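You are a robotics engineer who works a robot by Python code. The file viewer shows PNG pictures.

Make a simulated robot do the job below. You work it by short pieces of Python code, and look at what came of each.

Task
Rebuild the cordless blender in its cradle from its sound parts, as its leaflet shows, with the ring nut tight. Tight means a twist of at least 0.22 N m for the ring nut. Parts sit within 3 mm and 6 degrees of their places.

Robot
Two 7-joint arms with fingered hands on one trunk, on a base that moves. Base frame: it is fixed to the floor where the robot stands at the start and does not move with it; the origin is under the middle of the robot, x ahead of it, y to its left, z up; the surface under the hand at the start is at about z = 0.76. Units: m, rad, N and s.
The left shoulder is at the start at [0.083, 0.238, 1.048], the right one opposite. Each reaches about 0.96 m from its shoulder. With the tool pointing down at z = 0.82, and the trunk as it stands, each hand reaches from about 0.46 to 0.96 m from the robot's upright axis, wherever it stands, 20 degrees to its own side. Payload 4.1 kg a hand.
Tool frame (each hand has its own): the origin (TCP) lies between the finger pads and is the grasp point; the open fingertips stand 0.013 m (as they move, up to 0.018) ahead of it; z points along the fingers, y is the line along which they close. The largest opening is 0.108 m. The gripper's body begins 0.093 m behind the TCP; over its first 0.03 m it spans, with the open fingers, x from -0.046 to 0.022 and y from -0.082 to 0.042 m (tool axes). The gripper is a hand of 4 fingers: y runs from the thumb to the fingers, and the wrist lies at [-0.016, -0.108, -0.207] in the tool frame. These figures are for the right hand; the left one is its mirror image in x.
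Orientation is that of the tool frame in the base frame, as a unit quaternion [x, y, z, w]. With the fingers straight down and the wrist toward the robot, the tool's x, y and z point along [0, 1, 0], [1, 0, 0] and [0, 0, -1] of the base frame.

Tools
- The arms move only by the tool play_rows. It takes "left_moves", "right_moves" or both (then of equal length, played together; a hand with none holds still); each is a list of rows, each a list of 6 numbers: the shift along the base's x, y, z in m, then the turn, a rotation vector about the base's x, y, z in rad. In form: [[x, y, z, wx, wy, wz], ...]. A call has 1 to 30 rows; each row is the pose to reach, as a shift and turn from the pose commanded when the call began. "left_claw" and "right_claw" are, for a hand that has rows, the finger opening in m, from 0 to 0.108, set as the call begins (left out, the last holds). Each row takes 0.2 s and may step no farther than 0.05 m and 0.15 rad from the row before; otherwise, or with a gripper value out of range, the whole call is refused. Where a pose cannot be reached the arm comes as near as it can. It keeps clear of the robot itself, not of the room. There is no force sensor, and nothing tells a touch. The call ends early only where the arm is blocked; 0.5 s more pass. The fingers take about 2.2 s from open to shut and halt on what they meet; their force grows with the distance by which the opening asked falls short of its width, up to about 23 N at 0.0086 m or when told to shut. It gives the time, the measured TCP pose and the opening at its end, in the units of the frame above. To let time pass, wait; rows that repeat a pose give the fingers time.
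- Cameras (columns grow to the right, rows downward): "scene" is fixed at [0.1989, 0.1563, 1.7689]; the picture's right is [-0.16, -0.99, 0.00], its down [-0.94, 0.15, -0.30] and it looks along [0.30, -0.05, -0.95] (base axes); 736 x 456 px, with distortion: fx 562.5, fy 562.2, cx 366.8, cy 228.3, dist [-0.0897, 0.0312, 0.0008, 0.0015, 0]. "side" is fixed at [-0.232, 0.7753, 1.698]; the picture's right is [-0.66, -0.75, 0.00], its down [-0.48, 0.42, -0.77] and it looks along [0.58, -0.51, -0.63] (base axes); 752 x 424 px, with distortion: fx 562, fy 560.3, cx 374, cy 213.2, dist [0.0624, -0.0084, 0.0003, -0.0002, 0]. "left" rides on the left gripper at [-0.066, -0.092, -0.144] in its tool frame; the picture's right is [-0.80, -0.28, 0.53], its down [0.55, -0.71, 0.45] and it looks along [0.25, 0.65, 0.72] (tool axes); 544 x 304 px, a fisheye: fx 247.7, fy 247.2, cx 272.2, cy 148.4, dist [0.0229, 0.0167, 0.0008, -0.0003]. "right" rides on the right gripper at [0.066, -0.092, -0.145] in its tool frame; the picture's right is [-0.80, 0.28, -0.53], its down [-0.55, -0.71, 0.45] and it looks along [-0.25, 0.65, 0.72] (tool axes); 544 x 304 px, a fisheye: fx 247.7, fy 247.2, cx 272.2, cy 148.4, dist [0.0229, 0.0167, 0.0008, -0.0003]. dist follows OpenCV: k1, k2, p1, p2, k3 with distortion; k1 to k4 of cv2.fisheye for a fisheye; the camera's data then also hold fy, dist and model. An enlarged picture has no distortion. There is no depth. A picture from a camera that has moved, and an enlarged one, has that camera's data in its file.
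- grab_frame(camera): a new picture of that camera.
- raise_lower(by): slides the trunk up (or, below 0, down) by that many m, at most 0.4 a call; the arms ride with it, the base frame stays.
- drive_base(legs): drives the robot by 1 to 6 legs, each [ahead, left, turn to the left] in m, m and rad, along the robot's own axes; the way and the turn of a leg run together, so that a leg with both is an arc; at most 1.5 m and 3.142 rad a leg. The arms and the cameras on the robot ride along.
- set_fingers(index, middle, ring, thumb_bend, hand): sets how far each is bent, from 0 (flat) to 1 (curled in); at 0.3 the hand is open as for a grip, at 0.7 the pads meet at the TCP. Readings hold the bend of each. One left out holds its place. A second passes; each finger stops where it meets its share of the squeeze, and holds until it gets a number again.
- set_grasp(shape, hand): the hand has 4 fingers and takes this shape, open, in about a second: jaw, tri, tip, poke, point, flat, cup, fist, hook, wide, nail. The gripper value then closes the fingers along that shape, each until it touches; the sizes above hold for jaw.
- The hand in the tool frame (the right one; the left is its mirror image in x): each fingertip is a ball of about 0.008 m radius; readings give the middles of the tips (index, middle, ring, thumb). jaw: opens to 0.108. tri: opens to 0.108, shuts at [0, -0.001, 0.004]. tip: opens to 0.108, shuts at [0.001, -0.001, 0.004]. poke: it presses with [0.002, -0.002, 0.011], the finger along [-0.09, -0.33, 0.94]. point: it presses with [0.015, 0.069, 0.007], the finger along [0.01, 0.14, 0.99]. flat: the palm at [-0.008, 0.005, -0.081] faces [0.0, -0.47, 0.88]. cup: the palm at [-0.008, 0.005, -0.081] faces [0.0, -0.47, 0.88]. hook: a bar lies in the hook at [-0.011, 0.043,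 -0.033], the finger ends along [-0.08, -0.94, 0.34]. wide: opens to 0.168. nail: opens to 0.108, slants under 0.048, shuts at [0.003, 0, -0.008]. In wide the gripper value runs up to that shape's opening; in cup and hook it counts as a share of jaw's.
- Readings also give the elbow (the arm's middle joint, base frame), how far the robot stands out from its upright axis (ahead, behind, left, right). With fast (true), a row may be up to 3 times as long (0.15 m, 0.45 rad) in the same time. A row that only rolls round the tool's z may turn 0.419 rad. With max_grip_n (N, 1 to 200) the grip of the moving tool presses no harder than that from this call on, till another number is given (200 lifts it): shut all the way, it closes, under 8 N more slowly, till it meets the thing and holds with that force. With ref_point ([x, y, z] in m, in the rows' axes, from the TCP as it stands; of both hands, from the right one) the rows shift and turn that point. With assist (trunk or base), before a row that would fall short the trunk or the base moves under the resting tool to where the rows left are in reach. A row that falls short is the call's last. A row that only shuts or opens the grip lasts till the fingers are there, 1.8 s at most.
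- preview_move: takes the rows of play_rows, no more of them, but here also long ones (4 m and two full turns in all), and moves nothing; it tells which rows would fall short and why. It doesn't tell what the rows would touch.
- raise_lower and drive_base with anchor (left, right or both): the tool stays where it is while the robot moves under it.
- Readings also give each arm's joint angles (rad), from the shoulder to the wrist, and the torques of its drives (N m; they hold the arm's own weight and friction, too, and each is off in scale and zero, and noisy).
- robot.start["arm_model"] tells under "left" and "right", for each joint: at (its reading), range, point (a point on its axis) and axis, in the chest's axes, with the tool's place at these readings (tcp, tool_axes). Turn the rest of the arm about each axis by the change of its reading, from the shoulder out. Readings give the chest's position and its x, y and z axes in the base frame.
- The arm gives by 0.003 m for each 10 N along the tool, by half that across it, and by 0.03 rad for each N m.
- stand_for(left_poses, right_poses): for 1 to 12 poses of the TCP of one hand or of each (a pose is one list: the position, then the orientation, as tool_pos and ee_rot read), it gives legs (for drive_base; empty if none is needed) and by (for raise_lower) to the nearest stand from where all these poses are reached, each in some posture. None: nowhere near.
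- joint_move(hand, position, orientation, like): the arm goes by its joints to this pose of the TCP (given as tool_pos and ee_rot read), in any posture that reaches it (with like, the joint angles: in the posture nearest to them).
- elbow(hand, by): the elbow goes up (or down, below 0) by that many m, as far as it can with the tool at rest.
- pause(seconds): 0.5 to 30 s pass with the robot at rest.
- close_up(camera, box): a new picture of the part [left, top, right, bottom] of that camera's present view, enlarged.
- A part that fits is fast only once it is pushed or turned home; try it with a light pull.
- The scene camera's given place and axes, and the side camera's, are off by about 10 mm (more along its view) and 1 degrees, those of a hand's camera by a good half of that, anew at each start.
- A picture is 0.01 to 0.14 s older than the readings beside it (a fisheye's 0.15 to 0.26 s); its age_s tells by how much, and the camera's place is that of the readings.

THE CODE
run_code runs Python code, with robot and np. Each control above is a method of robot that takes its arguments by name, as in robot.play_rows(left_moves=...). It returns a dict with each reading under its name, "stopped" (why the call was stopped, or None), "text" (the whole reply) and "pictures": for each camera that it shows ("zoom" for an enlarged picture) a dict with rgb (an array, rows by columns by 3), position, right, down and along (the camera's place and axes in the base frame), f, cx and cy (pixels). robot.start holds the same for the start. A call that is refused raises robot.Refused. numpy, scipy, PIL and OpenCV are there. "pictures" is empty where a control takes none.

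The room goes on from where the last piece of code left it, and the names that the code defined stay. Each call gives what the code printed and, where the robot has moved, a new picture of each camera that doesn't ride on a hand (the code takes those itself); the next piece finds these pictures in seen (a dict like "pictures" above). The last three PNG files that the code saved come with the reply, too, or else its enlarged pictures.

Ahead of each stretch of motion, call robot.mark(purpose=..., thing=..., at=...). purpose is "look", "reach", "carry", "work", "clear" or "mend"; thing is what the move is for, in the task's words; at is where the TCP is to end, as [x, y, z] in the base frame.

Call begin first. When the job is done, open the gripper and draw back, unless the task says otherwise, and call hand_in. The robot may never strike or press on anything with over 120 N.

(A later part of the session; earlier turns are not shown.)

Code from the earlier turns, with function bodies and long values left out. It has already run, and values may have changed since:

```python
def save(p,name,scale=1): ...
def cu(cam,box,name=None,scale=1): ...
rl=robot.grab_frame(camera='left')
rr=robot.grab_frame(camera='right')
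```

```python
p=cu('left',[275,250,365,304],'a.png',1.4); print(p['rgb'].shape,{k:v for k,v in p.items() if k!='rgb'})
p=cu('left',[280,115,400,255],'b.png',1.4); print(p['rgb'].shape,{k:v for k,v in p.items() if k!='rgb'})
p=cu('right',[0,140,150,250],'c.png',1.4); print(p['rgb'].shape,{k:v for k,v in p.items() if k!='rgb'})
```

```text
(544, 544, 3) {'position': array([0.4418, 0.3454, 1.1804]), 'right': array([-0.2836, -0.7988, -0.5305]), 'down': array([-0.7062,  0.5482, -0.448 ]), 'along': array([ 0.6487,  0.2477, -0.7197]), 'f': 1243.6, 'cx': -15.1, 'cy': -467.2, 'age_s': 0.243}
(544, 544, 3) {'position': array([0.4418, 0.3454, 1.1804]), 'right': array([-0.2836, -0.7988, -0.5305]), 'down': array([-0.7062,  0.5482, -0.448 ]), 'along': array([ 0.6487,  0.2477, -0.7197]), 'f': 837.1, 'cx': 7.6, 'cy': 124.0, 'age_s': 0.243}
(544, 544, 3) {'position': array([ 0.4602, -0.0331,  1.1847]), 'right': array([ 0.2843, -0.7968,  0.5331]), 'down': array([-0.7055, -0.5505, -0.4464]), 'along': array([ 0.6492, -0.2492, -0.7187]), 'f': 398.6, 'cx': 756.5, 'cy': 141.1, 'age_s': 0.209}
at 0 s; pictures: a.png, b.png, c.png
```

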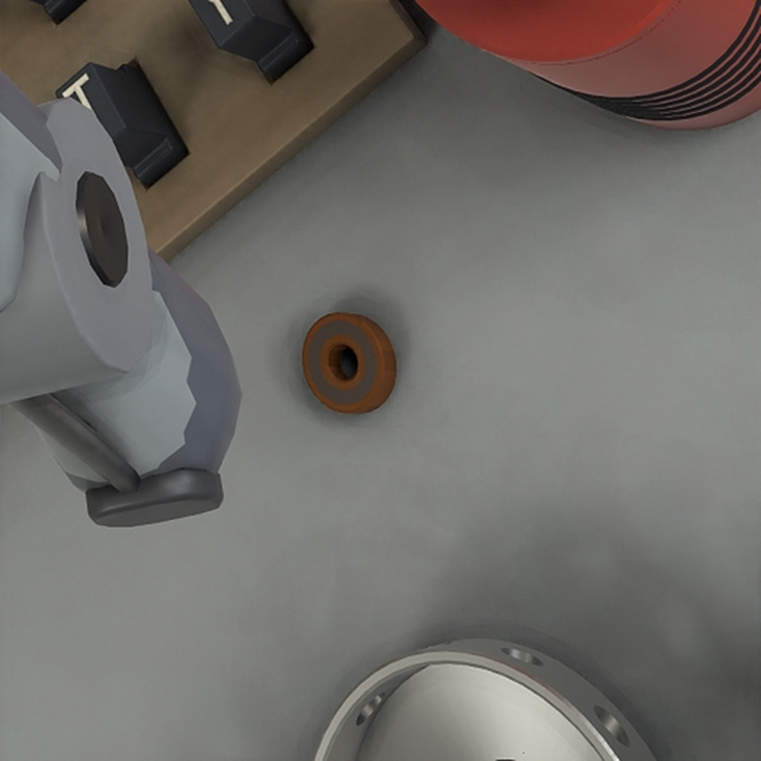

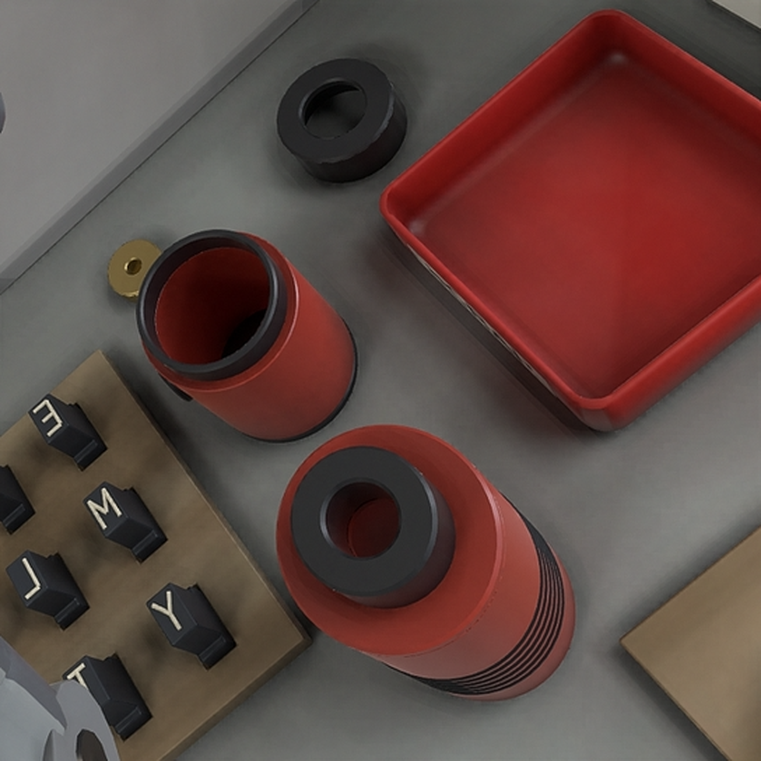

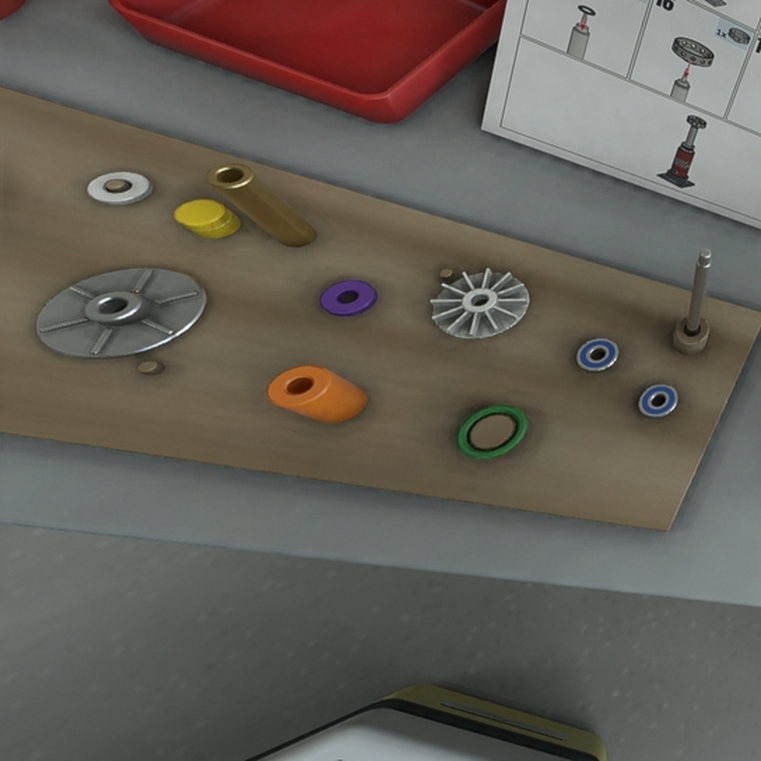

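```python
lib=r'''
import numpy as np, cv2, pickle, os
from PIL import Image, ImageDraw
from scipy.spatial.transform import Rotation as Rot
from scipy.optimize import least_squares
from scipy.ndimage import map_coordinates, gaussian_filter
A=np.array
DELTA={c:np.zeros(6) for c in ('scene','side','left','right')}
SCORR={}
def orth(R):
    u,s,vt=np.linalg.svd(R); return u@vt
def mkview(p,cam,st=None):
    v=dict(cam=cam,rgb=np.asarray(p['rgb']).astype(np.uint8),f=float(p['f']),fy=float(p.get('fy',p['f'])),cx=float(p['cx']),cy=float(p['cy']),p=A(p['position'],float),
           R=orth(np.c_[p['right'],p['down'],p['along']]),model=p.get('model'),dist=p.get('dist'),st=st)
    return v
def pose(v,D=None,S=None):
    d=(D or DELTA)[v['cam']]
    R=v['R']@Rot.from_rotvec(d[3:]).as_matrix(); p=v['p']+v['R']@d[:3]
    S=SCORR if S is None else S
    s=S.get((v['cam'],v['st']))
    if s is not None:
        p=p+s[:3]; R=Rot.from_rotvec(s[3:]).as_matrix()@R
    return p,R
def proj(v,P,pr=None):
    p,R=pr or pose(v); P=A(P,float); X=(P.reshape(-1,3)-p)@R
    x=X[:,0]/X[:,2]; y=X[:,1]/X[:,2]
    if v['model']=='fisheye':
        rr=np.hypot(X[:,0],X[:,1]); th=np.arctan2(rr,X[:,2]); k=v['dist']
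        td=th*(1+k[0]*th**2+k[1]*th**4+k[2]*th**6+k[3]*th**8); x=X[:,0]/rr*td; y=X[:,1]/rr*td
    elif v['model']=='radial':
        k1,k2,p1,p2,k3=v['dist']; r2=x*x+y*y; g=1+k1*r2+k2*r2*r2+k3*r2**3
        x,y=x*g+2*p1*x*y+p2*(r2+2*x*x), y*g+p1*(r2+2*y*y)+2*p2*x*y
    uv=np.c_[v['f']*x+v['cx'],v['fy']*y+v['cy']]
    return uv[0] if P.ndim==1 else uv
def ray(v,uv,pr=None):
    p,R=pr or pose(v); uv=A(uv,float); U=uv.reshape(-1,2)
    if v['model'] is None:
        d=np.c_[(U[:,0]-v['cx'])/v['f'],(U[:,1]-v['cy'])/v['fy'],np.ones(len(U))]
    else:
        K=A([[v['f'],0,v['cx']],[0,v['fy'],v['cy']],[0,0,1.]])
        n=(cv2.fisheye.undistortPoints if v['model']=='fisheye' else cv2.undistortPoints)(U.reshape(-1,1,2),K,A(v['dist'],float)).reshape(-1,2)
        d=np.c_[n,np.ones(len(U))]
    d=d@R.T; d/=np.linalg.norm(d,axis=1)[:,None]
    return p,(d[0] if uv.ndim==1 else d)
def onz(v,uv,z):
    p,d=ray(v,uv); return p+d*((z-p[2])/d[...,2])[...,None]
def tri(obs):
    M=np.zeros((3,3)); b=np.zeros(3); rs=[]
    for v,uv in obs:
        p,d=ray(v,uv); Q=np.eye(3)-np.outer(d,d); M+=Q; b+=Q@p; rs.append((p,Q))
    X=np.linalg.solve(M,b); return X,[float(np.linalg.norm(Q@(X-p))) for p,Q in rs]
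'''
open('lib.py','w').write(lib); exec(lib)
np.set_printoptions(precision=4,suppress=True,linewidth=160)
ST=0
def zoom(cam,box):
    r=robot.close_up(camera=cam,box=[float(b) for b in box]); return mkview(r['pictures']['zoom'],cam,ST if cam in('left','right') else None)
def full(cam):
    r=robot.grab_frame(camera=cam); return mkview(r['pictures'][cam],cam,ST if cam in('left','right') else None)
def nopic(): Image.new('RGB',(8,8)).save('n.png')
sA=zoom('scene',[225,215,345,290]); sB=zoom('scene',[315,170,435,270]); sC=zoom('scene',[430,140,570,230])
sD=zoom('scene',[140,125,290,255]); sE=zoom('scene',[110,245,240,335])
dA=zoom('side',[290,215,440,325]); dB=zoom('side',[380,125,510,225]); dC=zoom('side',[195,225,345,345])
lA=zoom('left',[275,250,365,304]); lB=zoom('left',[280,115,400,255]); rA=zoom('right',[0,140,150,250])
fL=full('left'); fR=full('right')
def S(u,v,k=1.6): return A([(u+.5)/k-.5,(v+.5)/k-.5])
OB={
'washer':[(sA,S(500,283)),(dA,S(386,397)),(rA,S(120,187,1.4)),(fL,S(890,414,2))],
'cap':[(sA,S(679,229)),(dA,S(457,327)),(rA,S(200,213,1.4)),(fL,S(926,381,2))],
'spacer':[(sA,S(778,76)),(dA,S(489,183)),(rA,S(230,175,1.4)),(fL,S(952,326,2))],
'seal':[(sA,S(1027,229)),(dA,S(598,273)),(rA,S(347,297,1.4)),(fL,S(990,343,2))],
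'disc':[(sA,S(769,451)),(dA,S(556,384)),(rA,S(114,306,1.4)),(fL,S(970,421,2))],
'mount':[(sA,S(253,492)),(dA,S(342,494))],
'peg1':[(sA,S(606,617)),(dA,S(532,477))],
'peg2':[(sA,S(923,510)),(dA,S(637,379)),(rA,S(148,367,1.4))],
'peg3':[(sA,S(1116,72)),(dA,S(592,210)),(rA,S(445,273,1.4))],
'fan':[(sB,S(422,385)),(dA,S(647,185)),(rA,S(480,299,1.4)),(fL,S(1009,290,2))],
'b1':[(sB,S(670,354)),(dA,S(765,117)),(rA,S(597,354,1.4)),(fL,S(1058,246,2))],
'b2':[(sB,S(839,362)),(dA,S(854,83)),(rA,S(657,400,1.4))],
'coupler':[(sB,S(417,591)),(dA,S(737,215)),(rA,S(299,385,1.4)),(fL,S(1071,337,2))],
'oring':[(sB,S(652,550)),(dA,S(829,195)),(rA,S(492,432,1.4))],
'shaft':[(sB,S(825,12)),(dB,S(270,360)),(rA,S(705,254,1.4))],
'sc1':[(sC,S(145,300)),(dB,S(358,520)),(fR,S(371,425,2))],
'sc3':[(sC,S(607,499)),(dB,S(649,497)),(fR,S(441,544,2))],
'sc4':[(sC,S(279,611)),(dB,S(537,603)),(fR,S(347,518,2))],
'sc2':[(sC,S(467,193)),(fR,S(459,453,2))],
'batt':[(sC,S(956,336)),(dB,S(769,282))],
'cradle':[(sC,S(399,352)),(dB,S(510,450))],
'motor':[(sE,S(754,346)),(dA,S(204,570))],
'cup':[(sD,S(399,252)),(dC,S(394,180)),(lB,S(210,303,1.4))],
'nut':[(sD,S(638,88)),(dC,S(467,99)),(lB,S(334,108,1.4))],
'knob':[(sD,S(344,152)),(dC,S(256,236)),(lB,S(132,267,1.4))],
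'housing':[(sD,S(430,501)),(lB,S(360,517,1.4))],
'lcorner':[(sD,S(1093,351)),(dA,S(349,186)),(rA,S(483,130,1.4)),(fL,S(875,274,2))],
'bc1':[(sB,S(1048,547)),(dA,S(1024,117)),(rA,S(669,531,1.4))],
'bc2':[(sD,S(633,679)),(dA,S(147,521)),(lB,S(622,640,1.4))],
}
for k,o in OB.items():
    X,e=tri(o); print(k,X,np.round(A(e)*1000,1))
nopic()
```

```text
washer [0.5082 0.2642 0.7663] [14.8  4.8  8.5  4. ]
cap [0.5102 0.2283 0.7788] [14.4  4.4  8.1  4.2]
spacer [0.5205 0.2033 0.8302] [13.7  4.6  7.7  3.9]
seal [0.5038 0.1633 0.771 ] [14.4  3.6  8.3  4.5]
disc [0.4662 0.2165 0.7732] [15.2  4.9  8.9  3.7]
mount [0.459  0.321  0.8031] [3.9 3.9]
peg1 [0.4278 0.261  0.7941] [3.9 3.9]
peg2 [0.4513 0.191  0.7677] [13.6  6.9  9.2]
peg3 [0.5317 0.1437 0.7699] [12.3  5.7  8.3]
fan [0.5264 0.1195 0.7756] [13.7  3.7  8.   3.7]
b1 [0.5256 0.0559 0.7772] [13.7  2.1  8.1  5.1]
b2 [0.5169 0.0149 0.7742] [11.8  4.4  8.5]
coupler [0.4631 0.1285 0.8101] [14.5  2.8  8.4  5.2]
oring [0.4749 0.0691 0.7723] [13.   5.6  8.9]
shaft [0.5545 0.0225 0.913 ] [9.9 4.  7. ]
sc1 [ 0.5926 -0.067   0.7736] [10.1  2.1  8.5]
sc3 [ 0.527  -0.1648  0.7738] [10.9  2.   9.8]
sc4 [ 0.5124 -0.0847  0.7698] [11.8  3.4  9.4]
sc2 [ 0.848  -0.3289  0.1656] [6.9 6.9]
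batt [ 0.515  -0.2108  0.8644] [0.1 0.1]
cradle [ 0.5469 -0.1034  0.8183] [0.5 0.5]
motor [0.4176 0.4049 0.8632] [5.6 5.6]
cup [0.646  0.4182 0.8445] [6.6 2.6 5.3]
nut [0.7187 0.3484 0.7969] [4.8 2.9 4.7]
knob [0.7169 0.4526 0.7837] [6.4 2.9 5.1]
housing [0.5068 0.3781 0.9899] [2.4 2.4]
lcorner [0.6155 0.1987 0.7618] [12.9  2.6  7.8  5.2]
bc1 [ 0.4639 -0.0314  0.7634] [13.2  4.7  9.6]
bc2 [0.5131 0.3681 0.7799] [7.6 4.1 6.9]
at 0 s; pictures: n.png
```

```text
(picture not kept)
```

```python
CAMS=['scene','side','left','right']
SIG={'scene':[.008,.008,.015,.015,.015,.015],'side':[.008,.008,.015,.015,.015,.015],'left':[.004,.004,.006,.008,.008,.008],'right':[.004,.004,.006,.008,.008,.008]}
def ba0(OB):
    ks=list(OB); X0=A([tri(OB[k])[0] for k in ks]); X0[ks.index('sc2')]=[.6,-.15,.77]
    def res(x):
        D={c:x[6*i:6*i+6] for i,c in enumerate(CAMS)}; X=x[24:].reshape(-1,3); r=[]
        for k,P in zip(ks,X):
            for v,uv in OB[k]: r+=list((proj(v,P,pose(v,D))-uv)/0.8)
        for c in CAMS: r+=list(D[c]/SIG[c])
        r+=[(X[ks.index('sc1'),2]-X[ks.index(s),2])/.0002 for s in('sc2','sc3','sc4')]+[(X[ks.index('bc1'),2]-X[ks.index('bc2'),2])/.0005]
        return A(r)
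    s=least_squares(res,np.r_[np.concatenate([DELTA[c] for c in CAMS]),X0.ravel()],loss='soft_l1',x_scale=.001)
    for i,c in enumerate(CAMS): DELTA[c]=s.x[6*i:6*i+6]
    C=np.linalg.inv(s.jac.T@s.jac); sd=np.sqrt(np.diag(C))
    for i,c in enumerate(CAMS): print(c,DELTA[c],sd[6*i:6*i+6])
    X=s.x[24:].reshape(-1,3)
    for k,P in zip(ks,X): print(k,P,[np.round(np.linalg.norm(proj(v,P)-uv),1) for v,uv in OB[k]])
    print(sd[24:27])
    return dict(zip(ks,X))
P0=ba0(OB); nopic()
```

```text
scene [ 0.0103 -0.001   0.0079  0.0075  0.0009 -0.0211] [0.0048 0.0044 0.0068 0.0051 0.0046 0.0055]
side [-0.0054  0.0008 -0.0005 -0.0006  0.0007 -0.007 ] [0.006  0.0057 0.0108 0.0046 0.0047 0.005 ]
left [ 0.0005  0.0015  0.0031 -0.0023 -0.0028  0.0027] [0.0032 0.0033 0.0054 0.0058 0.0054 0.0053]
right [ 0.0012 -0.0008 -0.0062  0.0018 -0.0049  0.0148] [0.0035 0.0032 0.0058 0.0051 0.0055 0.0055]
washer [0.5089 0.265  0.769 ] [np.float64(0.1), np.float64(0.0), np.float64(0.2), np.float64(0.3)]
cap [0.5111 0.2291 0.781 ] [np.float64(0.2), np.float64(0.4), np.float64(0.2), np.float64(0.3)]
spacer [0.5214 0.2041 0.832 ] [np.float64(0.1), np.float64(0.5), np.float64(0.3), np.float64(0.7)]
seal [0.5051 0.1641 0.7719] [np.float64(0.6), np.float64(0.9), np.float64(0.3), np.float64(0.3)]
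disc [0.4674 0.217  0.7753] [np.float64(0.5), np.float64(1.1), np.float64(0.4), np.float64(0.3)]
mount [0.471  0.3127 0.7814] [np.float64(0.3), np.float64(0.7)]
peg1 [0.4405 0.2508 0.7718] [np.float64(0.1), np.float64(0.2)]
peg2 [0.4527 0.1899 0.7721] [np.float64(0.2), np.float64(0.0), np.float64(0.3)]
peg3 [0.5337 0.1433 0.7728] [np.float64(0.2), np.float64(0.4), np.float64(0.4)]
fan [0.5284 0.1201 0.7758] [np.float64(0.2), np.float64(0.7), np.float64(0.5), np.float64(0.7)]
b1 [0.5284 0.0562 0.7751] [np.float64(0.3), np.float64(0.0), np.float64(0.4), np.float64(0.5)]
b2 [0.5203 0.014  0.7751] [np.float64(0.4), np.float64(0.2), np.float64(0.6)]
coupler [0.4651 0.1292 0.8102] [np.float64(0.2), np.float64(0.5), np.float64(0.1), np.float64(0.8)]
oring [0.4773 0.0685 0.7752] [np.float64(0.1), np.float64(0.1), np.float64(0.4)]
shaft [0.5586 0.0218 0.9124] [np.float64(0.2), np.float64(0.3), np.float64(0.1)]
sc1 [ 0.5994 -0.0695  0.7688] [np.float64(0.0), np.float64(0.2), np.float64(0.3)]
sc3 [ 0.5343 -0.1688  0.7688] [np.float64(0.1), np.float64(0.1), np.float64(0.8)]
sc4 [ 0.5172 -0.0864  0.7688] [np.float64(0.3), np.float64(0.6), np.float64(0.1)]
sc2 [ 0.6165 -0.152   0.7688] [np.float64(0.1), np.float64(0.4)]
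batt [ 0.5358 -0.2295  0.8454] [np.float64(0.1), np.float64(0.1)]
cradle [ 0.5667 -0.1193  0.7982] [np.float64(0.0), np.float64(0.1)]
motor [0.4278 0.3983 0.8426] [np.float64(0.4), np.float64(0.9)]
cup [0.6543 0.4178 0.83  ] [np.float64(0.5), np.float64(1.0), np.float64(1.6)]
nut [0.7309 0.3471 0.7792] [np.float64(0.4), np.float64(0.1), np.float64(0.4)]
knob [0.7252 0.4532 0.7696] [np.float64(0.1), np.float64(0.8), np.float64(0.8)]
housing [0.5513 0.4    0.8693] [np.float64(0.4), np.float64(0.3)]
lcorner [0.6174 0.2005 0.7616] [np.float64(0.5), np.float64(0.6), np.float64(0.8), np.float64(1.1)]
bc1 [ 0.4673 -0.0323  0.7649] [np.float64(0.3), np.float64(0.3), np.float64(0.6)]
bc2 [0.5194 0.3655 0.7648] [np.float64(0.7), np.float64(0.1), np.float64(0.5)]
[0.005  0.0035 0.0077]
at 0 s; pictures: n.png
```

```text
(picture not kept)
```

```python
lib2=r'''
FULL={}
def refresh(cams=('left','right')):
    for c in cams: FULL[c]=full(c)
def look(cam,P,size):
    v=FULL[cam]; p,R=pose(v); P=A(P,float); d=P-p; d/=np.linalg.norm(d)
    a=np.cross(d,[0,0,1.]); a/=np.linalg.norm(a); b=np.cross(d,a)
    uv=proj(v,A([P+size/2*(np.cos(t)*a+np.sin(t)*b) for t in np.linspace(0,2*np.pi,16)]))
    H,W=v['rgb'].shape[:2]; lo=uv.min(0); hi=uv.max(0)
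    box=[max(lo[0],0),max(lo[1],0),min(hi[0],W),min(hi[1],H)]
    if box[2]-box[0]<4 or box[3]-box[1]<4: return None
    for i,L in ((0,W),(1,H)):
        if box[i+2]-box[i]<24:
            c=min(max((box[i]+box[i+2])/2,12),L-12); box[i]=c-12; box[i+2]=c+12
    return zoom(cam,box)
def rect(v,P,size,px=500,up=(0,0,1.),asp=1.):
    p,R=pose(v); P=A(P,float); d=P-p; L=np.linalg.norm(d); d/=L
    a=np.cross(d,up); a/=np.linalg.norm(a); b=np.cross(d,a); f=px*L/size; w=int(px*asp)
    Rn=np.c_[a,b,d]; u,vv=np.meshgrid(np.arange(w),np.arange(px)); cx=(w-1)/2; cy=(px-1)/2
    D=np.stack([(u-cx)/f,(vv-cy)/f,np.ones(u.shape)],-1).reshape(-1,3)@Rn.T
    m=proj(v,p+D).reshape(px,w,2).astype(np.float32)
    img=cv2.remap(v['rgb'],m[...,0],m[...,1],cv2.INTER_CUBIC)
    return dict(rgb=img,f=f,fy=f,cx=cx,cy=cy,pr=(p,Rn),src=v,model=None,cam=v['cam'],st=v['st'],Rrel=R.T@Rn)
_pose=pose
def pose(v,D=None,S=None):
    if 'src' in v:
        p,R=pose(v['src'],D,S); return p,R@v['Rrel']
    return _pose(v,D,S)
def basis(n):
    n=A(n,float); n=n/np.linalg.norm(n); a=np.cross([0,1.,0],n); a/=np.linalg.norm(a); return a,np.cross(n,a),n
def circ(C,r,n=(0,0,1),N=72):
    a,b,n=basis(n); t=np.linspace(0,2*np.pi,N,endpoint=False); return A(C,float)+r*(np.cos(t)[:,None]*a+np.sin(t)[:,None]*b)
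def draw(v,circles=(),pts=(),gamma=1.,label=None,lines=()):
    img=(255*(v['rgb']/255.)**gamma).astype(np.uint8).copy()
    for c in circles:
        col=c[3] if len(c)>3 else (0,255,0)
        for u in proj(v,circ(c[0],c[1],c[2] if len(c)>2 else (0,0,1),N=48)):
            if abs(u).max()<5000: cv2.circle(img,(int(round(u[0]*16)),int(round(u[1]*16))),12,col,-1,cv2.LINE_AA,4)
    for P in pts:
        u=proj(v,P)
        if abs(u).max()<5000: cv2.drawMarker(img,(int(round(u[0])),int(round(u[1]))),(255,0,255),cv2.MARKER_CROSS,11,1)
    for a,b in lines:
        u=proj(v,a); w=proj(v,b); cv2.line(img,tuple(int(round(x*16)) for x in u),tuple(int(round(x*16)) for x in w),(255,255,0),1,cv2.LINE_AA,4)
    cv2.putText(img,label or v['cam'],(4,16),0,.5,(255,255,0),1,cv2.LINE_AA)
    return img
def sheet(imgs,name,cols=None):
    cols=cols or len(imgs); h=max(i.shape[0] for i in imgs); w=max(i.shape[1] for i in imgs); rows=-(-len(imgs)//cols)
    o=np.zeros((rows*h,cols*w,3),np.uint8)
    for k,i in enumerate(imgs): o[k//cols*h:k//cols*h+i.shape[0],k%cols*w:k%cols*w+i.shape[1]]=i
    Image.fromarray(o).save(name)
def rv(cam,P,size,px=500,asp=1.):
    z=look(cam,P,size*max(1,asp)*1.1)
    return None if z is None else rect(z,P,size,px,asp=asp)
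def prof(xy,z0,pr,n=(0,0,1),col=(0,255,0)):
    n=A(n,float); return [(A([xy[0],xy[1],z0])+n*h/1000,r/1000,n,col) for r,h in pr]
'''
open('lib2.py','w').write(lib2); exec(lib2)
refresh(CAMS)
ZT=0.7600
def show(name,P,size,cams,circles=(),px=480,gamma=.7,fn='a.png',pts=()):
    vs=[rv(c,P,size,px) for c in cams]; vs=[v for v in vs if v is not None]
    sheet([draw(v,circles,pts,gamma) for v in vs],fn); return vs
V0={}
V0['cradle']=show('cradle',[.5667,-.1193,.78],.13,['scene','side','right'],prof(P0['cradle'],ZT,[(33,38.2),(26,38.2),(33,7)]),fn='a.png')
V0['cup']=show('cup',[.6543,.4178,.795],.11,['scene','side','left'],prof(P0['cup'],ZT,[(22,70),(19,70),(25,62),(25,0)]),fn='b.png')
V0['housing']=show('h',[.5513,.4,.815],.14,['scene','left','right'],prof(P0['housing'],ZT,[(15,109),(8,109),(25,97),(25,0)]),fn='c.png')
```

```text
at 0 s; pictures: a.png, b.png, c.png
```

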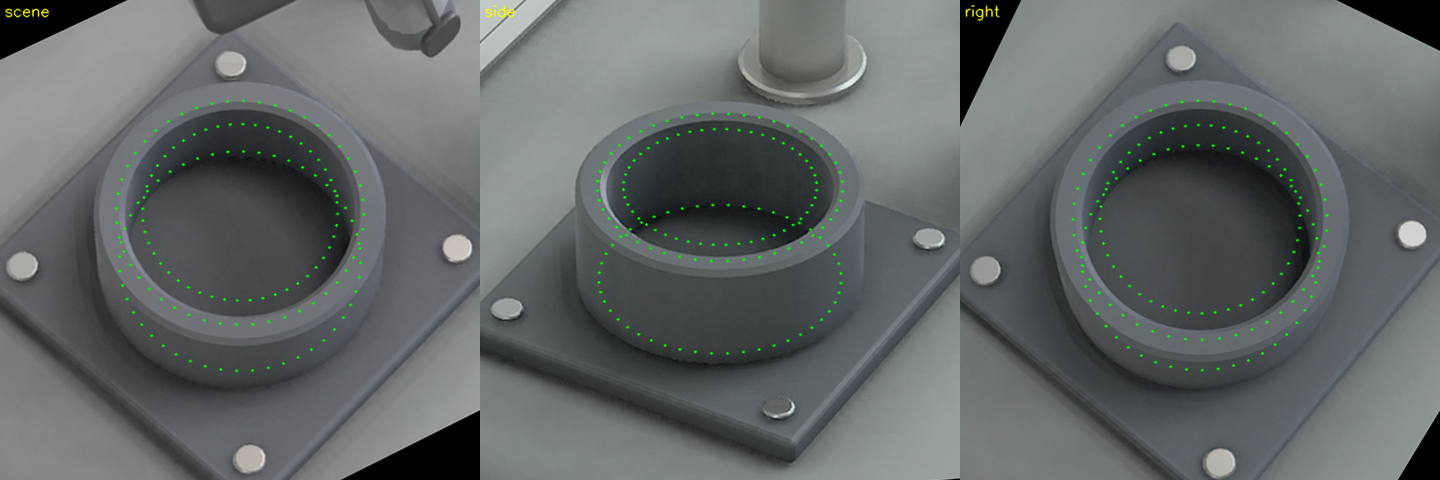

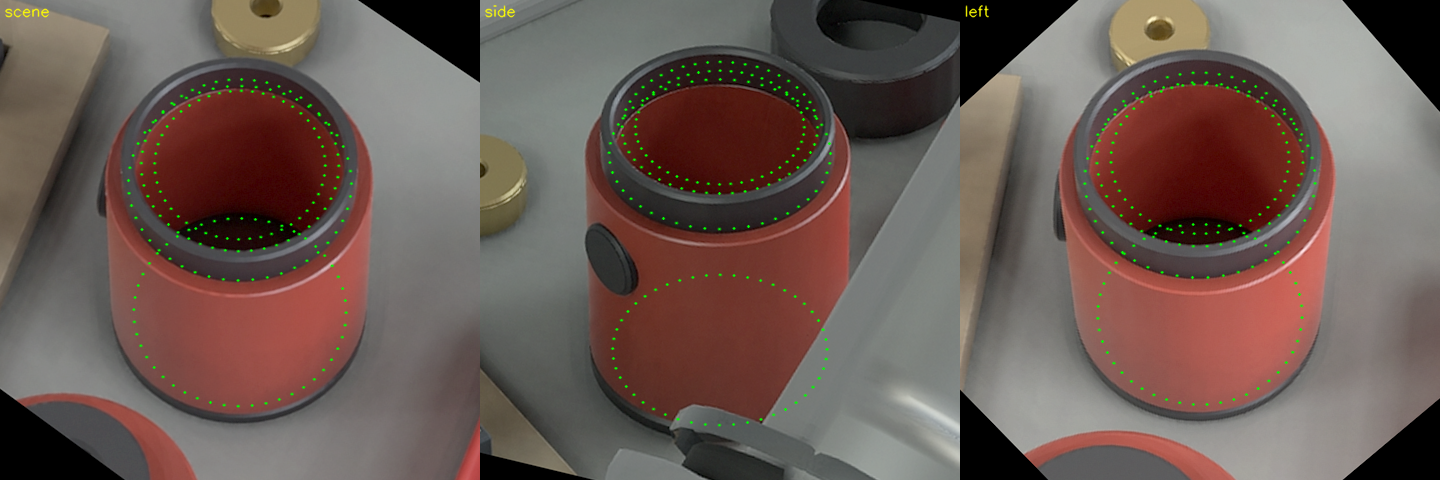

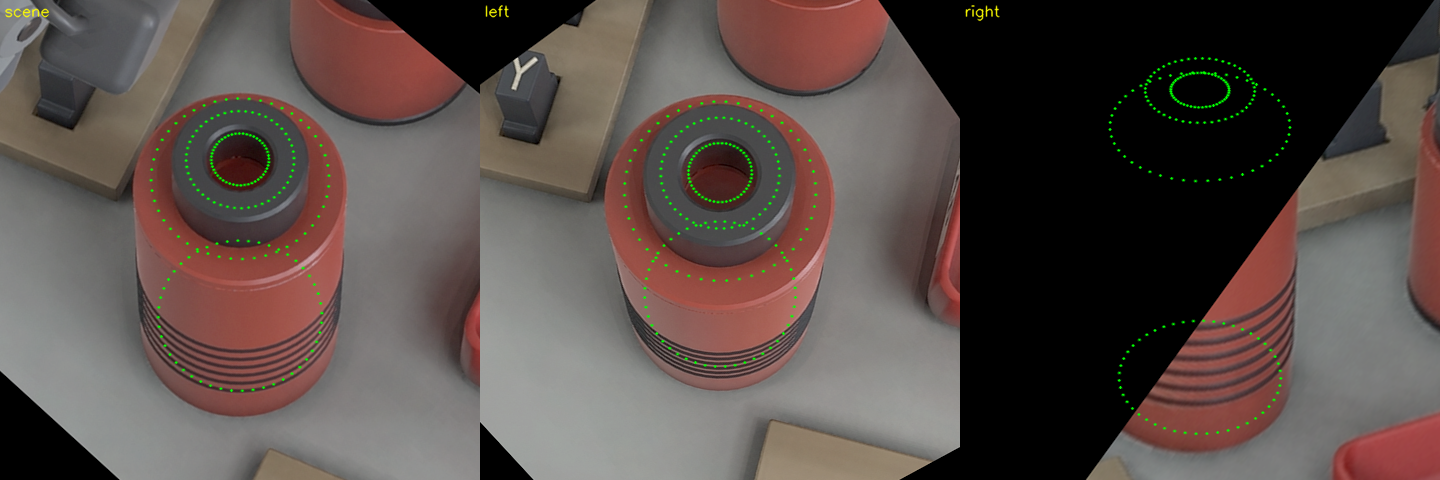

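```python
print(onz(dB,S(574,372),ZT+.002), onz(sE,S(365,481),ZT+.028), onz(sE,S(393,495),ZT+.008))
def multi(items,fn,px=360,gamma=.7,cols=None):
    ims=[]
    for name,P,size,cams,circles in items:
        for c in cams:
            v=rv(c,P,size,px)
            ims.append(draw(v,circles,(),gamma,label=name+' '+c) if v is not None else np.zeros((px,px,3),np.uint8))
    sheet(ims,fn,cols)
T=onz(dB,S(574,372),ZT+.002); P0['tube']=A([T[0],T[1],.87])
multi([('batt',[.5358,-.2295,.803],.11,['scene','side'],prof(P0['batt'],ZT,[(5,85.4),(22.5,82),(22.5,0)])),
       ('tube',[T[0],T[1],.815],.13,['side','right'],prof(T,ZT,[(8,110),(11,100),(17,0)]))],'a.png',400)
multi([('motor',[.4278,.3983,.80],.10,['scene','side'],prof(P0['motor'],ZT,[(3,82.6),(20,52),(20,0)])),
       ('nut',[.7309,.3471,.77],.065,['scene','side'],prof(P0['nut'],ZT,[(23,19.2),(12,19.2),(23,0)]))],'b.png',400)
G=onz(sE,S(393,495),ZT+.008); P0['guard']=G
multi([('guard',[G[0],G[1],.775],.09,['scene'],prof(G,ZT,[(33,30),(9,8)])),
       ('mount',[.471,.3127,.775],.065,['scene','side','left'],prof(P0['mount'],ZT,[(23,21.4),(23,5)]))],'c.png',400)
```

```text
[ 0.6195 -0.2151  0.762 ] [0.4228 0.4994 0.788 ] [0.4233 0.5006 0.768 ]
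at 0 s; pictures: a.png, b.png, c.png
```

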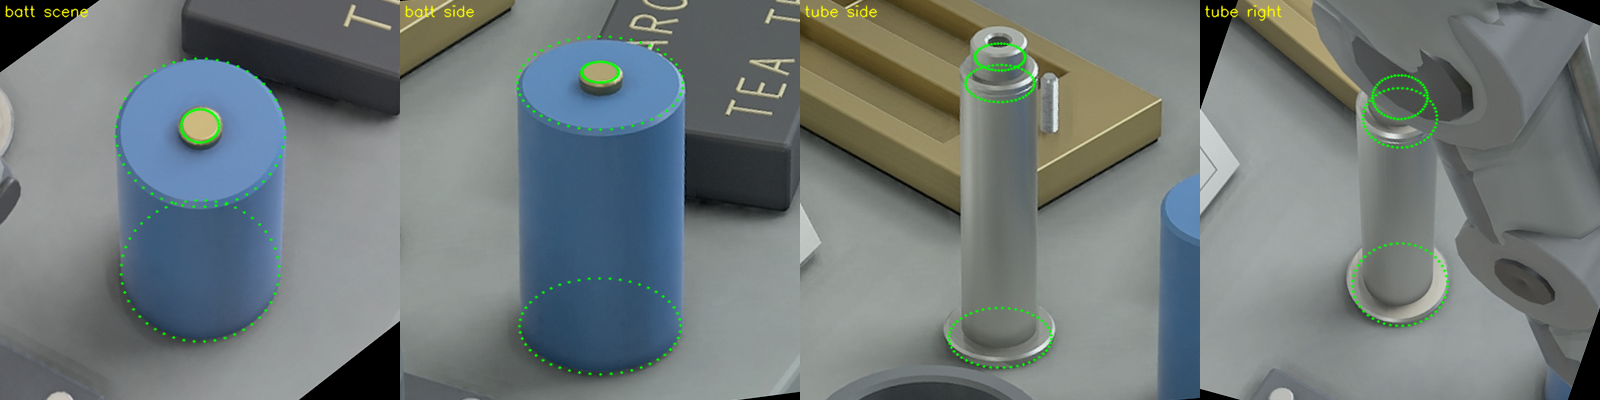

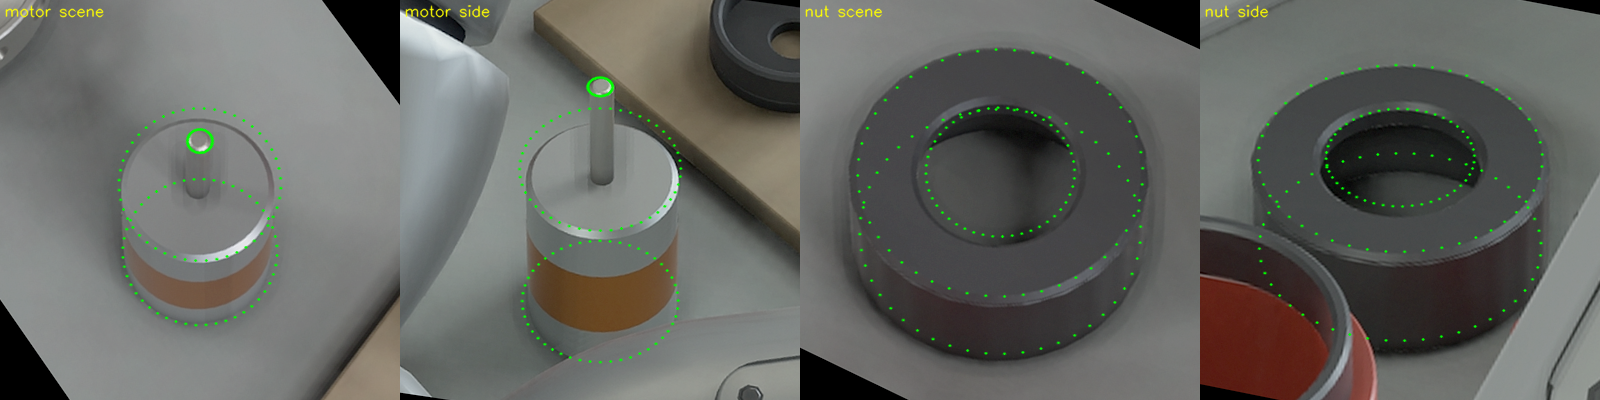

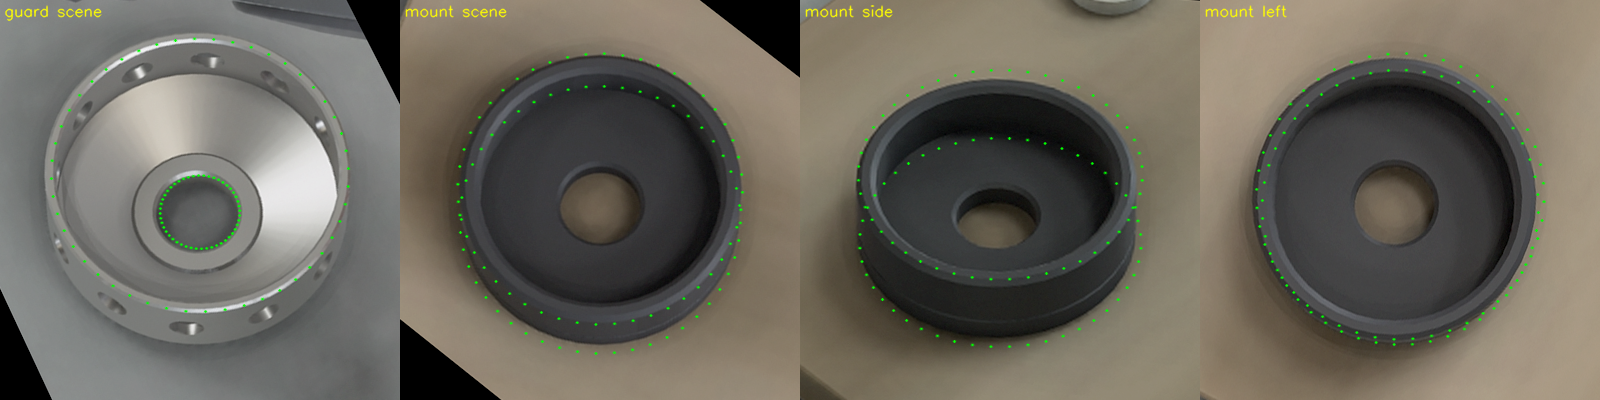

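```python
RD=robot.start
def tool(h,rd=None):
    rd=rd or RD; return A(rd[h+'_tool_pos'],float),Rot.from_quat(rd[h+'_ee_rot']).as_matrix()
def tips(h,rd=None):
    rd=rd or RD; p,R=tool(h,rd); return p+A(rd[h+'_fingertips'])@R.T
def balls(v,Ps,r=.008):
    p,_=pose(v); return [(P,r,P-p) for P in Ps]
for h,fn in (('left','a.png'),('right','b.png')):
    T=tips(h); ims=[]
    for c,P,s in ((h,T[:3].mean(0),.08),(h,T[3],.05),('side',T.mean(0)+[0,0,.03],.2),('scene',T.mean(0)+[0,0,.02],.2)):
        v=rv(c,P,s,420); ims.append(draw(v,balls(v,T),gamma=.7))
    sheet(ims,fn)
    p,R=tool(h); v=FULL[h]; print(h,R.T@(v['p']-p)); print(R.T@v['R'])
```

```text
left [-0.0638 -0.0922 -0.1443]
[[-0.7973  0.5495  0.2497]
 [-0.2821 -0.705   0.6507]
 [ 0.5336  0.4484  0.7171]]
right [ 0.0681 -0.0922 -0.1436]
[[-0.7976 -0.5498 -0.2482]
 [ 0.2836 -0.7049  0.6502]
 [-0.5324  0.4482  0.7181]]
at 0 s; pictures: a.png, b.png
```

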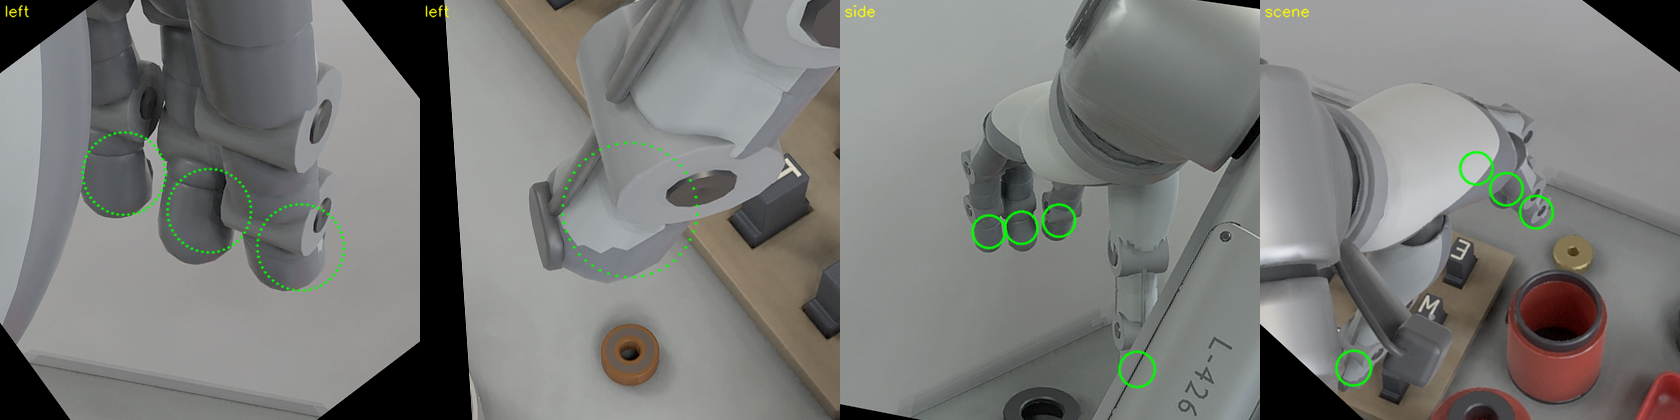

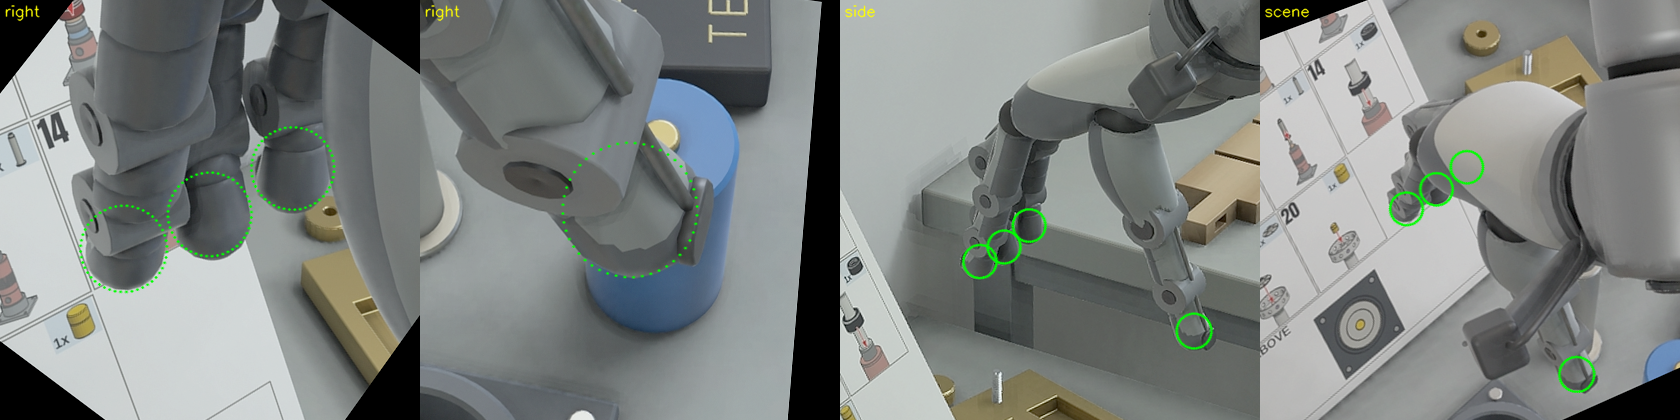

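```python
lib3=r'''
R0=A([[0,1,0],[1,0,0],[0,0,-1.]])
def Rz(d): return Rot.from_euler('z',d,degrees=True).as_matrix()
def ori(psi,ty=0,tx=0):
    # yaw psi (deg); ty: tilt about the tool's y; tx: tilt about the tool's x
    return Rz(psi)@R0@Rot.from_euler('y',ty,degrees=True).as_matrix()@Rot.from_euler('x',tx,degrees=True).as_matrix()
def rv_(R): return Rot.from_matrix(R).as_rotvec()
def plan(start,wps,v=.04,w=.12,blend=.04,nmin=2,endslow=1.):
    # smooth path through waypoints [(p,R)], rounded corners, eased speed; returns absolute poses, one a row
    Ps=[A(start[0],float)]+[A(p,float) for p,_ in wps]; Rs=[start[1]]+[r for _,r in wps]
    pts=[];rts=[]; ds=.002
    for i in range(len(Ps)-1):
        d=rv_(Rs[i+1]@Rs[i].T); L=max(np.linalg.norm(Ps[i+1]-Ps[i]),np.linalg.norm(d)*v/w); n=max(int(np.ceil(L/ds)),1)
        for t in np.arange(n)/n: pts.append(Ps[i]+t*(Ps[i+1]-Ps[i])); rts.append(Rot.from_rotvec(t*d).as_matrix()@Rs[i])
    pts.append(Ps[-1]); rts.append(Rs[-1]); pts=A(pts); q=Rot.from_matrix(A(rts)).as_quat()
    for i in range(1,len(q)):
        if q[i]@q[i-1]<0: q[i]*=-1
    X=np.c_[pts,q]; N=len(X); k=int(blend/ds/2); Y=X.copy()
    if len(Ps)>2:
        for i in range(N):
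            m=min(k,i,N-1-i); Y[i]=X[i-m:i+m+1].mean(0)
    rr=Rot.from_quat(Y[:,3:]); dl=np.maximum(np.linalg.norm(np.diff(Y[:,:3],axis=0),axis=1)/v,(rr[1:]*rr[:-1].inv()).magnitude()/w)+1e-9
    s=np.r_[0,np.cumsum(dl)]; L=s[-1]; sm=(s[1:]+s[:-1])/2
    sp=np.minimum(1,np.minimum(np.sqrt(2*sm/2.+.02),np.sqrt(2*(L-sm)/(2.5*endslow)+.02/endslow))); T=np.r_[0,np.cumsum(dl/sp)]
    n=max(int(np.ceil(T[-1])),nmin); tt=np.arange(1,n+1)/n*T[-1]
    Z=np.stack([np.interp(tt,T,Y[:,j]) for j in range(7)],1)
    return [(z[:3],Rot.from_quat(z[3:]).as_matrix()) for z in Z]
def torows(c,poses): return [[float(x) for x in np.r_[p-c[0],rv_(R@c[1].T)]] for p,R in poses]
LOG=[]
def took(r):
    global RD,ST
    RD=r; ST+=1; LOG.append({k:v for k,v in r.items() if k not in('pictures','text')})
    if r.get('stopped'): print('STOPPED',r['stopped'])
    return r
def status(hs=('left','right')):
    for h in hs:
        p,R=tool(h); print(h,'pos',p,'err mm',np.round((p-CMD[h][0])*1e3,1),'rot err deg',np.round(np.degrees(rv_(R@CMD[h][1].T)),2),'w',RD[h+'_width'],'q',np.round(RD[h+'_joint angles'],2))
def play(L=None,R=None,lc=None,rc=None,force=None,delay=(0,0)):
    ps={}
    for h,x,d in (('left',L,delay[0]),('right',R,delay[1])):
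        if x is not None: ps[h]=[CMD[h]]*d+list(x)
    n=max(len(x) for x in ps.values())
    for h in ps: ps[h]=ps[h]+[ps[h][-1]]*(n-len(ps[h]))
    i=0
    while i<n:
        kw={h+'_moves':torows(CMD[h],ps[h][i:i+30]) for h in ps}
        if i==0:
            if lc is not None: kw['left_claw']=float(lc)
            if rc is not None: kw['right_claw']=float(rc)
            if force is not None: kw['max_grip_n']=float(force)
        r=took(robot.play_rows(**kw))
        if r.get('stopped'):
            print(r['text'])
            for h in ps: CMD[h]=tool(h)
            return r
        for h in ps: CMD[h]=ps[h][i:i+30][-1]
        i+=30
    return r
def go(h,wps,claw=None,force=None,**k):
    x=plan(CMD[h],wps,**k)
    return play(L=x,lc=claw,force=force) if h=='left' else play(R=x,rc=claw,force=force)
def grip(h,w,force=None,n=1):
    x=[CMD[h]]*n
    return play(L=x,lc=w,force=force) if h=='left' else play(R=x,rc=w,force=force)
def prev(h,wps):
    r=robot.preview_move(**{h+'_moves':torows(CMD[h],wps)}); print(r['text']); return r
def mark(p,t,at): robot.mark(purpose=p,thing=t,at=[float(x) for x in at])
AM=robot.start['arm_model']
def fk(h,q,rd=None):
    rd=rd or RD; m=AM[h]; R=np.eye(3); t=np.zeros(3); J=[];Ax=[]
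    for i in range(7):
        a=A(m['axis'][i]); a=a/np.linalg.norm(a); p=A(m['point'][i]); J.append(R@p+t); Ax.append(R@a)
        Ri=Rot.from_rotvec(a*(q[i]-m['at'][i])).as_matrix(); t=R@(p-Ri@p)+t; R=R@Ri
    c=A(rd['chest position']); Rc=A(rd['chest axes']).T
    return c+Rc@(R@A(m['tcp'])+t), orth(Rc@R@A(m['tool_axes']).T), c+A(J)@Rc.T
def ik(h,p,R,q0,dz=0.,wm=.003):
    rg=A(AM[h]['range']); mid=rg.mean(1); hw=(rg[:,1]-rg[:,0])/2
    def res(q):
        a,b,_=fk(h,q); return np.r_[a+[0,0,dz]-p,.3*rv_(b@R.T),wm*((q-mid)/hw)**5,.0003*(q-q0)]
    s=least_squares(res,np.clip(q0,rg[:,0]+1e-3,rg[:,1]-1e-3),bounds=(rg[:,0],rg[:,1]),max_nfev=60)
    q=s.x; return q,np.linalg.norm(s.fun[:6]),np.minimum(q-rg[:,0],rg[:,1]-q).min()
'''
open('lib3.py','w').write(lib3); exec(lib3)
CMD={h:(tool(h)[0],R0.copy()) for h in('left','right')}
for h in('left','right'):
    q0=A(RD[h+'_joint angles'])
    for P in ([.654,.418,.82],[.567,-.119,.83],[.567,-.119,1.09],[.465,.129,.80],[.428,.398,.8],[.536,-.23,.83]):
        out=[]
        for psi in (-120,-90,-60,-30,0,30,60,90,120):
            q,e,m=ik(h,A(P),ori(psi),q0); out.append('%5.2f'%m if e<.002 else '  -  ')
        print(h,P,' '.join(out))
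fs=FULL['scene']; fd=FULL['side']
print('leaflet',tri([(fs,(505.5,0)),(fd,(381,71))]),tri([(fs,(262,40)),(fd,(287,126))]), onz(fd,(421,170),ZT))
print('wall',onz(fs,(190,137),ZT),onz(fs,(265,106),ZT))
v=V0['cup'][1]; w=V0['cup'][2]; print('button',tri([(v,(610-480,258)),(w,(1058-960,205))]))
nopic()
```

```text
left [0.654, 0.418, 0.82]  0.28  0.51  0.74  0.70  0.56  0.51  0.46  0.41  0.19
left [0.567, -0.119, 0.83]  0.69  0.72  0.56  0.50  0.54  0.51  0.29  0.14  0.00
left [0.567, -0.119, 1.09]  0.46  0.67  0.71  0.64  0.62  0.48  0.33  0.07   -  
left [0.465, 0.129, 0.8]  0.33  0.16  0.01   -     -     -     -    0.04  0.00
left [0.428, 0.398, 0.8]  0.49  0.38  0.22  0.07  0.00   -     -     -     -  
left [0.536, -0.23, 0.83]  0.57  0.66  0.68  0.65  0.54  0.38  0.21  0.05   -  
right [0.654, 0.418, 0.82]   -     -     -     -     -     -     -     -     -  
right [0.567, -0.119, 0.83]  0.34  0.42  0.51  0.57  0.47  0.53   -    0.02  0.02
right [0.567, -0.119, 1.09]  0.06  0.21  0.35  0.49  0.66  0.38   -     -     -  
right [0.465, 0.129, 0.8]  0.33  0.39  0.43  0.53  0.66  0.59  0.64  0.30  0.24
right [0.428, 0.398, 0.8]   -     -     -     -    0.00  0.16  0.26   -    0.00
right [0.536, -0.23, 0.83]  0.36  0.42  0.49  0.36  0.33  0.45   -     -     -  
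leaflet (array([ 0.7906, -0.1544,  1.044 ]), [0.015341694969945722, 0.015341694969945694]) (array([0.7202, 0.2164, 1.0658]), [0.011608492557786544, 0.011608492557787006]) [ 0.6941 -0.2108  0.76  ]
wall [0.7572 0.4168 0.76  ] [0.8056 0.2621 0.76  ]
button (array([0.6454, 0.4482, 0.8081]), [8.289094341789047e-05, 8.289094341780495e-05])
at 0 s; pictures: n.png
```

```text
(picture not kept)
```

```python
for dz in (.15,.28):
  print('dz',dz)
  for h,PP in (('left',([.654,.418,.82],[.731,.347,.77],[.567,-.119,.83],[.567,-.119,1.12],[.465,.129,.78],[.467,.217,.78],[.428,.398,.8],[.423,.5,.78])),('right',([.567,-.119,.83],[.567,-.119,1.22],[.536,-.23,.83],[.62,-.215,.86],[.52,.014,.78],[.465,.129,.78],[.509,.265,.77],[.50,-.35,1.0]))):
    q0=A(RD[h+'_joint angles'])
    for P in PP:
        out=[]
        for psi in (-90,-60,-30,0,30,60,90):
            q,e,m=ik(h,A(P),ori(psi),q0,dz); out.append('%5.2f'%m if e<.002 else '  -  ')
        print('%5s %22s'%(h,P),' '.join(out))
nopic()
```

```text
dz 0.15
 left   [0.654, 0.418, 0.82]  0.59  0.83  0.83  0.72  0.69  0.42  0.30
 left   [0.731, 0.347, 0.77]  0.35  0.92  1.08  1.00  0.77  0.48  0.37
 left  [0.567, -0.119, 0.83]  0.77  0.71  0.68  0.54  0.42  0.16   -  
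 left  [0.567, -0.119, 1.12]  0.76  0.57  0.50  0.55  0.57  0.47  0.26
 left   [0.465, 0.129, 0.78]  0.35  0.24  0.20  0.28  0.28  0.00   -  
 left   [0.467, 0.217, 0.78]  0.38  0.25  0.18  0.21  0.33  0.13   -  
 left    [0.428, 0.398, 0.8]  0.50  0.35  0.30  0.19  0.14  0.10  0.07
 left     [0.423, 0.5, 0.78]  0.69  0.61  0.44  0.40  0.30  0.27  0.28
right  [0.567, -0.119, 0.83]  0.47  0.54  0.66  0.45  0.57  0.21  0.08
right  [0.567, -0.119, 1.22]  0.23  0.37  0.51  0.67  0.40   -     -  
right   [0.536, -0.23, 0.83]  0.48  0.53  0.46  0.39  0.53  0.11  0.00
right   [0.62, -0.215, 0.86]  0.47  0.57  0.64  0.57  0.52  0.05  0.02
right    [0.52, 0.014, 0.78]  0.45  0.52  0.62  0.48  0.35  0.64  0.21
right   [0.465, 0.129, 0.78]  0.24  0.29  0.37  0.48  0.40  0.53   -  
right   [0.509, 0.265, 0.77]   -     -    0.06  0.22  0.35  0.43   -  
right      [0.5, -0.35, 1.0]  0.38  0.36  0.26  0.32   -     -     -  
dz 0.28
 left   [0.654, 0.418, 0.82]  0.61  0.96  1.09  0.99  0.88  0.54  0.45
 left   [0.731, 0.347, 0.77]   -     -    1.00  0.99  0.93  0.73  0.45
 left  [0.567, -0.119, 0.83]  0.66  0.67  0.63  0.56  0.39  0.30  0.11
 left  [0.567, -0.119, 1.12]  0.71  0.55  0.49  0.53  0.52  0.31  0.14
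 left   [0.465, 0.129, 0.78]  0.63  0.54  0.53  0.58  0.46  0.31  0.11
 left   [0.467, 0.217, 0.78]  0.66  0.54  0.51  0.53  0.54  0.27  0.19
 left    [0.428, 0.398, 0.8]  0.74  0.60  0.50  0.48  0.47  0.43  0.30
 left     [0.423, 0.5, 0.78]  0.74  0.87  0.70  0.65  0.63  0.64  0.30
right  [0.567, -0.119, 0.83]  0.50  0.59  0.50  0.23  0.36  0.36  0.12
right  [0.567, -0.119, 1.22]  0.35  0.46  0.58  0.52  0.55   -    0.00
right   [0.536, -0.23, 0.83]  0.53  0.61  0.32  0.13  0.42  0.31  0.09
right   [0.62, -0.215, 0.86]  0.53  0.66  0.48  0.33  0.66  0.17  0.07
right    [0.52, 0.014, 0.78]  0.40  0.46  0.54  0.32  0.14  0.50  0.20
right   [0.465, 0.129, 0.78]  0.09  0.19  0.28  0.36  0.21  0.37  0.27
right   [0.509, 0.265, 0.77]   -     -     -    0.07  0.21  0.28   -  
right      [0.5, -0.35, 1.0]  0.46  0.42  0.30  0.36  0.10   -     -
at 0 s; pictures: n.png
```

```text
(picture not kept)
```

```python
mark('reach','battery cup (lower housing)',[.654,.418,.87])
took(robot.raise_lower(by=0.18,anchor='both'))
took(robot.set_grasp(shape='tri',hand='left'))
took(robot.set_grasp(shape='tri',hand='right'))
print(RD['text']); status()
refresh()
for h in('left','right'):
    p,R=tool(h); v=FULL[h]; print(h,R.T@(v['p']-p)); print(R.T@v['R'])
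sheet([FULL['left']['rgb'],FULL['right']['rgb']],'a.png')
```

```text
t: 5.1
left_tool_pos: [0.5333, 0.4089, 1.0347]
left_ee_rot: [0.707, 0.707, -0.002, 0.0]
left_width: 0.1054
left_shape: tri
left_bend: [0.3, 0.3, 0.95, 0.31]
left_fingertips: [[-0.0098, 0.0614, 0.004], [0.0102, 0.0627, 0.0036], [0.0262, -0.0082, -0.059], [0.0075, -0.0608, 0.0017]]
left_joint angles: [0.229, 1.244, -0.058, 2.342, 0.979, -1.464, 0.81]
left_joint torques: [10.66, 16.29, 8.76, 1.08, -1.24, 0.62, -0.01]
left_elbow: [0.1567, 0.5961, 1.1109]
right_tool_pos: [0.5521, -0.1014, 1.0398]
right_ee_rot: [0.707, 0.707, -0.001, 0.0]
right_width: 0.1051
right_shape: tri
right_bend: [0.3, 0.3, 0.94, 0.31]
right_fingertips: [[0.0099, 0.0607, 0.004], [-0.0096, 0.0618, 0.0041], [-0.0269, -0.0077, -0.0568], [-0.0064, -0.0614, 0.0023]]
right_joint angles: [1.349, 0.946, -1.059, 2.086, -2.129, 1.573, -1.768]
right_joint torques: [19.0, 6.08, 9.23, 0.25, 0.05, 0.03, -0.18]
right_elbow: [0.4112, -0.4495, 1.2456]
trunk travel left (down, up): [-0.73, 0.21]
robot x, y, heading: [-0.0012, 0.0021, -0.001]
stands out: [0.635, 0.289, 0.681, 0.518]
chest position: [0.0035, 0.0017, 1.2216]
chest axes: [[1.0, 0.0, -0.0035], [0.0, 1.0, -0.001], [0.0035, 0.001, 1.0]]
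left pos [0.5333 0.4089 1.0347] err mm [-0.3  0.1 -1. ] rot err deg [-0.16  0.16  0.  ] w 0.1054 q [ 0.23  1.24 -0.06  2.34  0.98 -1.46  0.81]
right pos [ 0.5521 -0.1014  1.0398] err mm [-0.1  0.  -1.3] rot err deg [-0.08  0.08  0.  ] w 0.1051 q [ 1.35  0.95 -1.06  2.09 -2.13  1.57 -1.77]
left [-0.0637 -0.0918 -0.1451]
[[-0.7978  0.5492  0.249 ]
 [-0.2827 -0.7054  0.65  ]
 [ 0.5326  0.4482  0.718 ]]
right [ 0.068  -0.0921 -0.1445]
[[-0.7971 -0.5502 -0.2487]
 [ 0.284  -0.7052  0.6496]
 [-0.5328  0.4472  0.7184]]
at 5 s; pictures: scene, side, a.png
```

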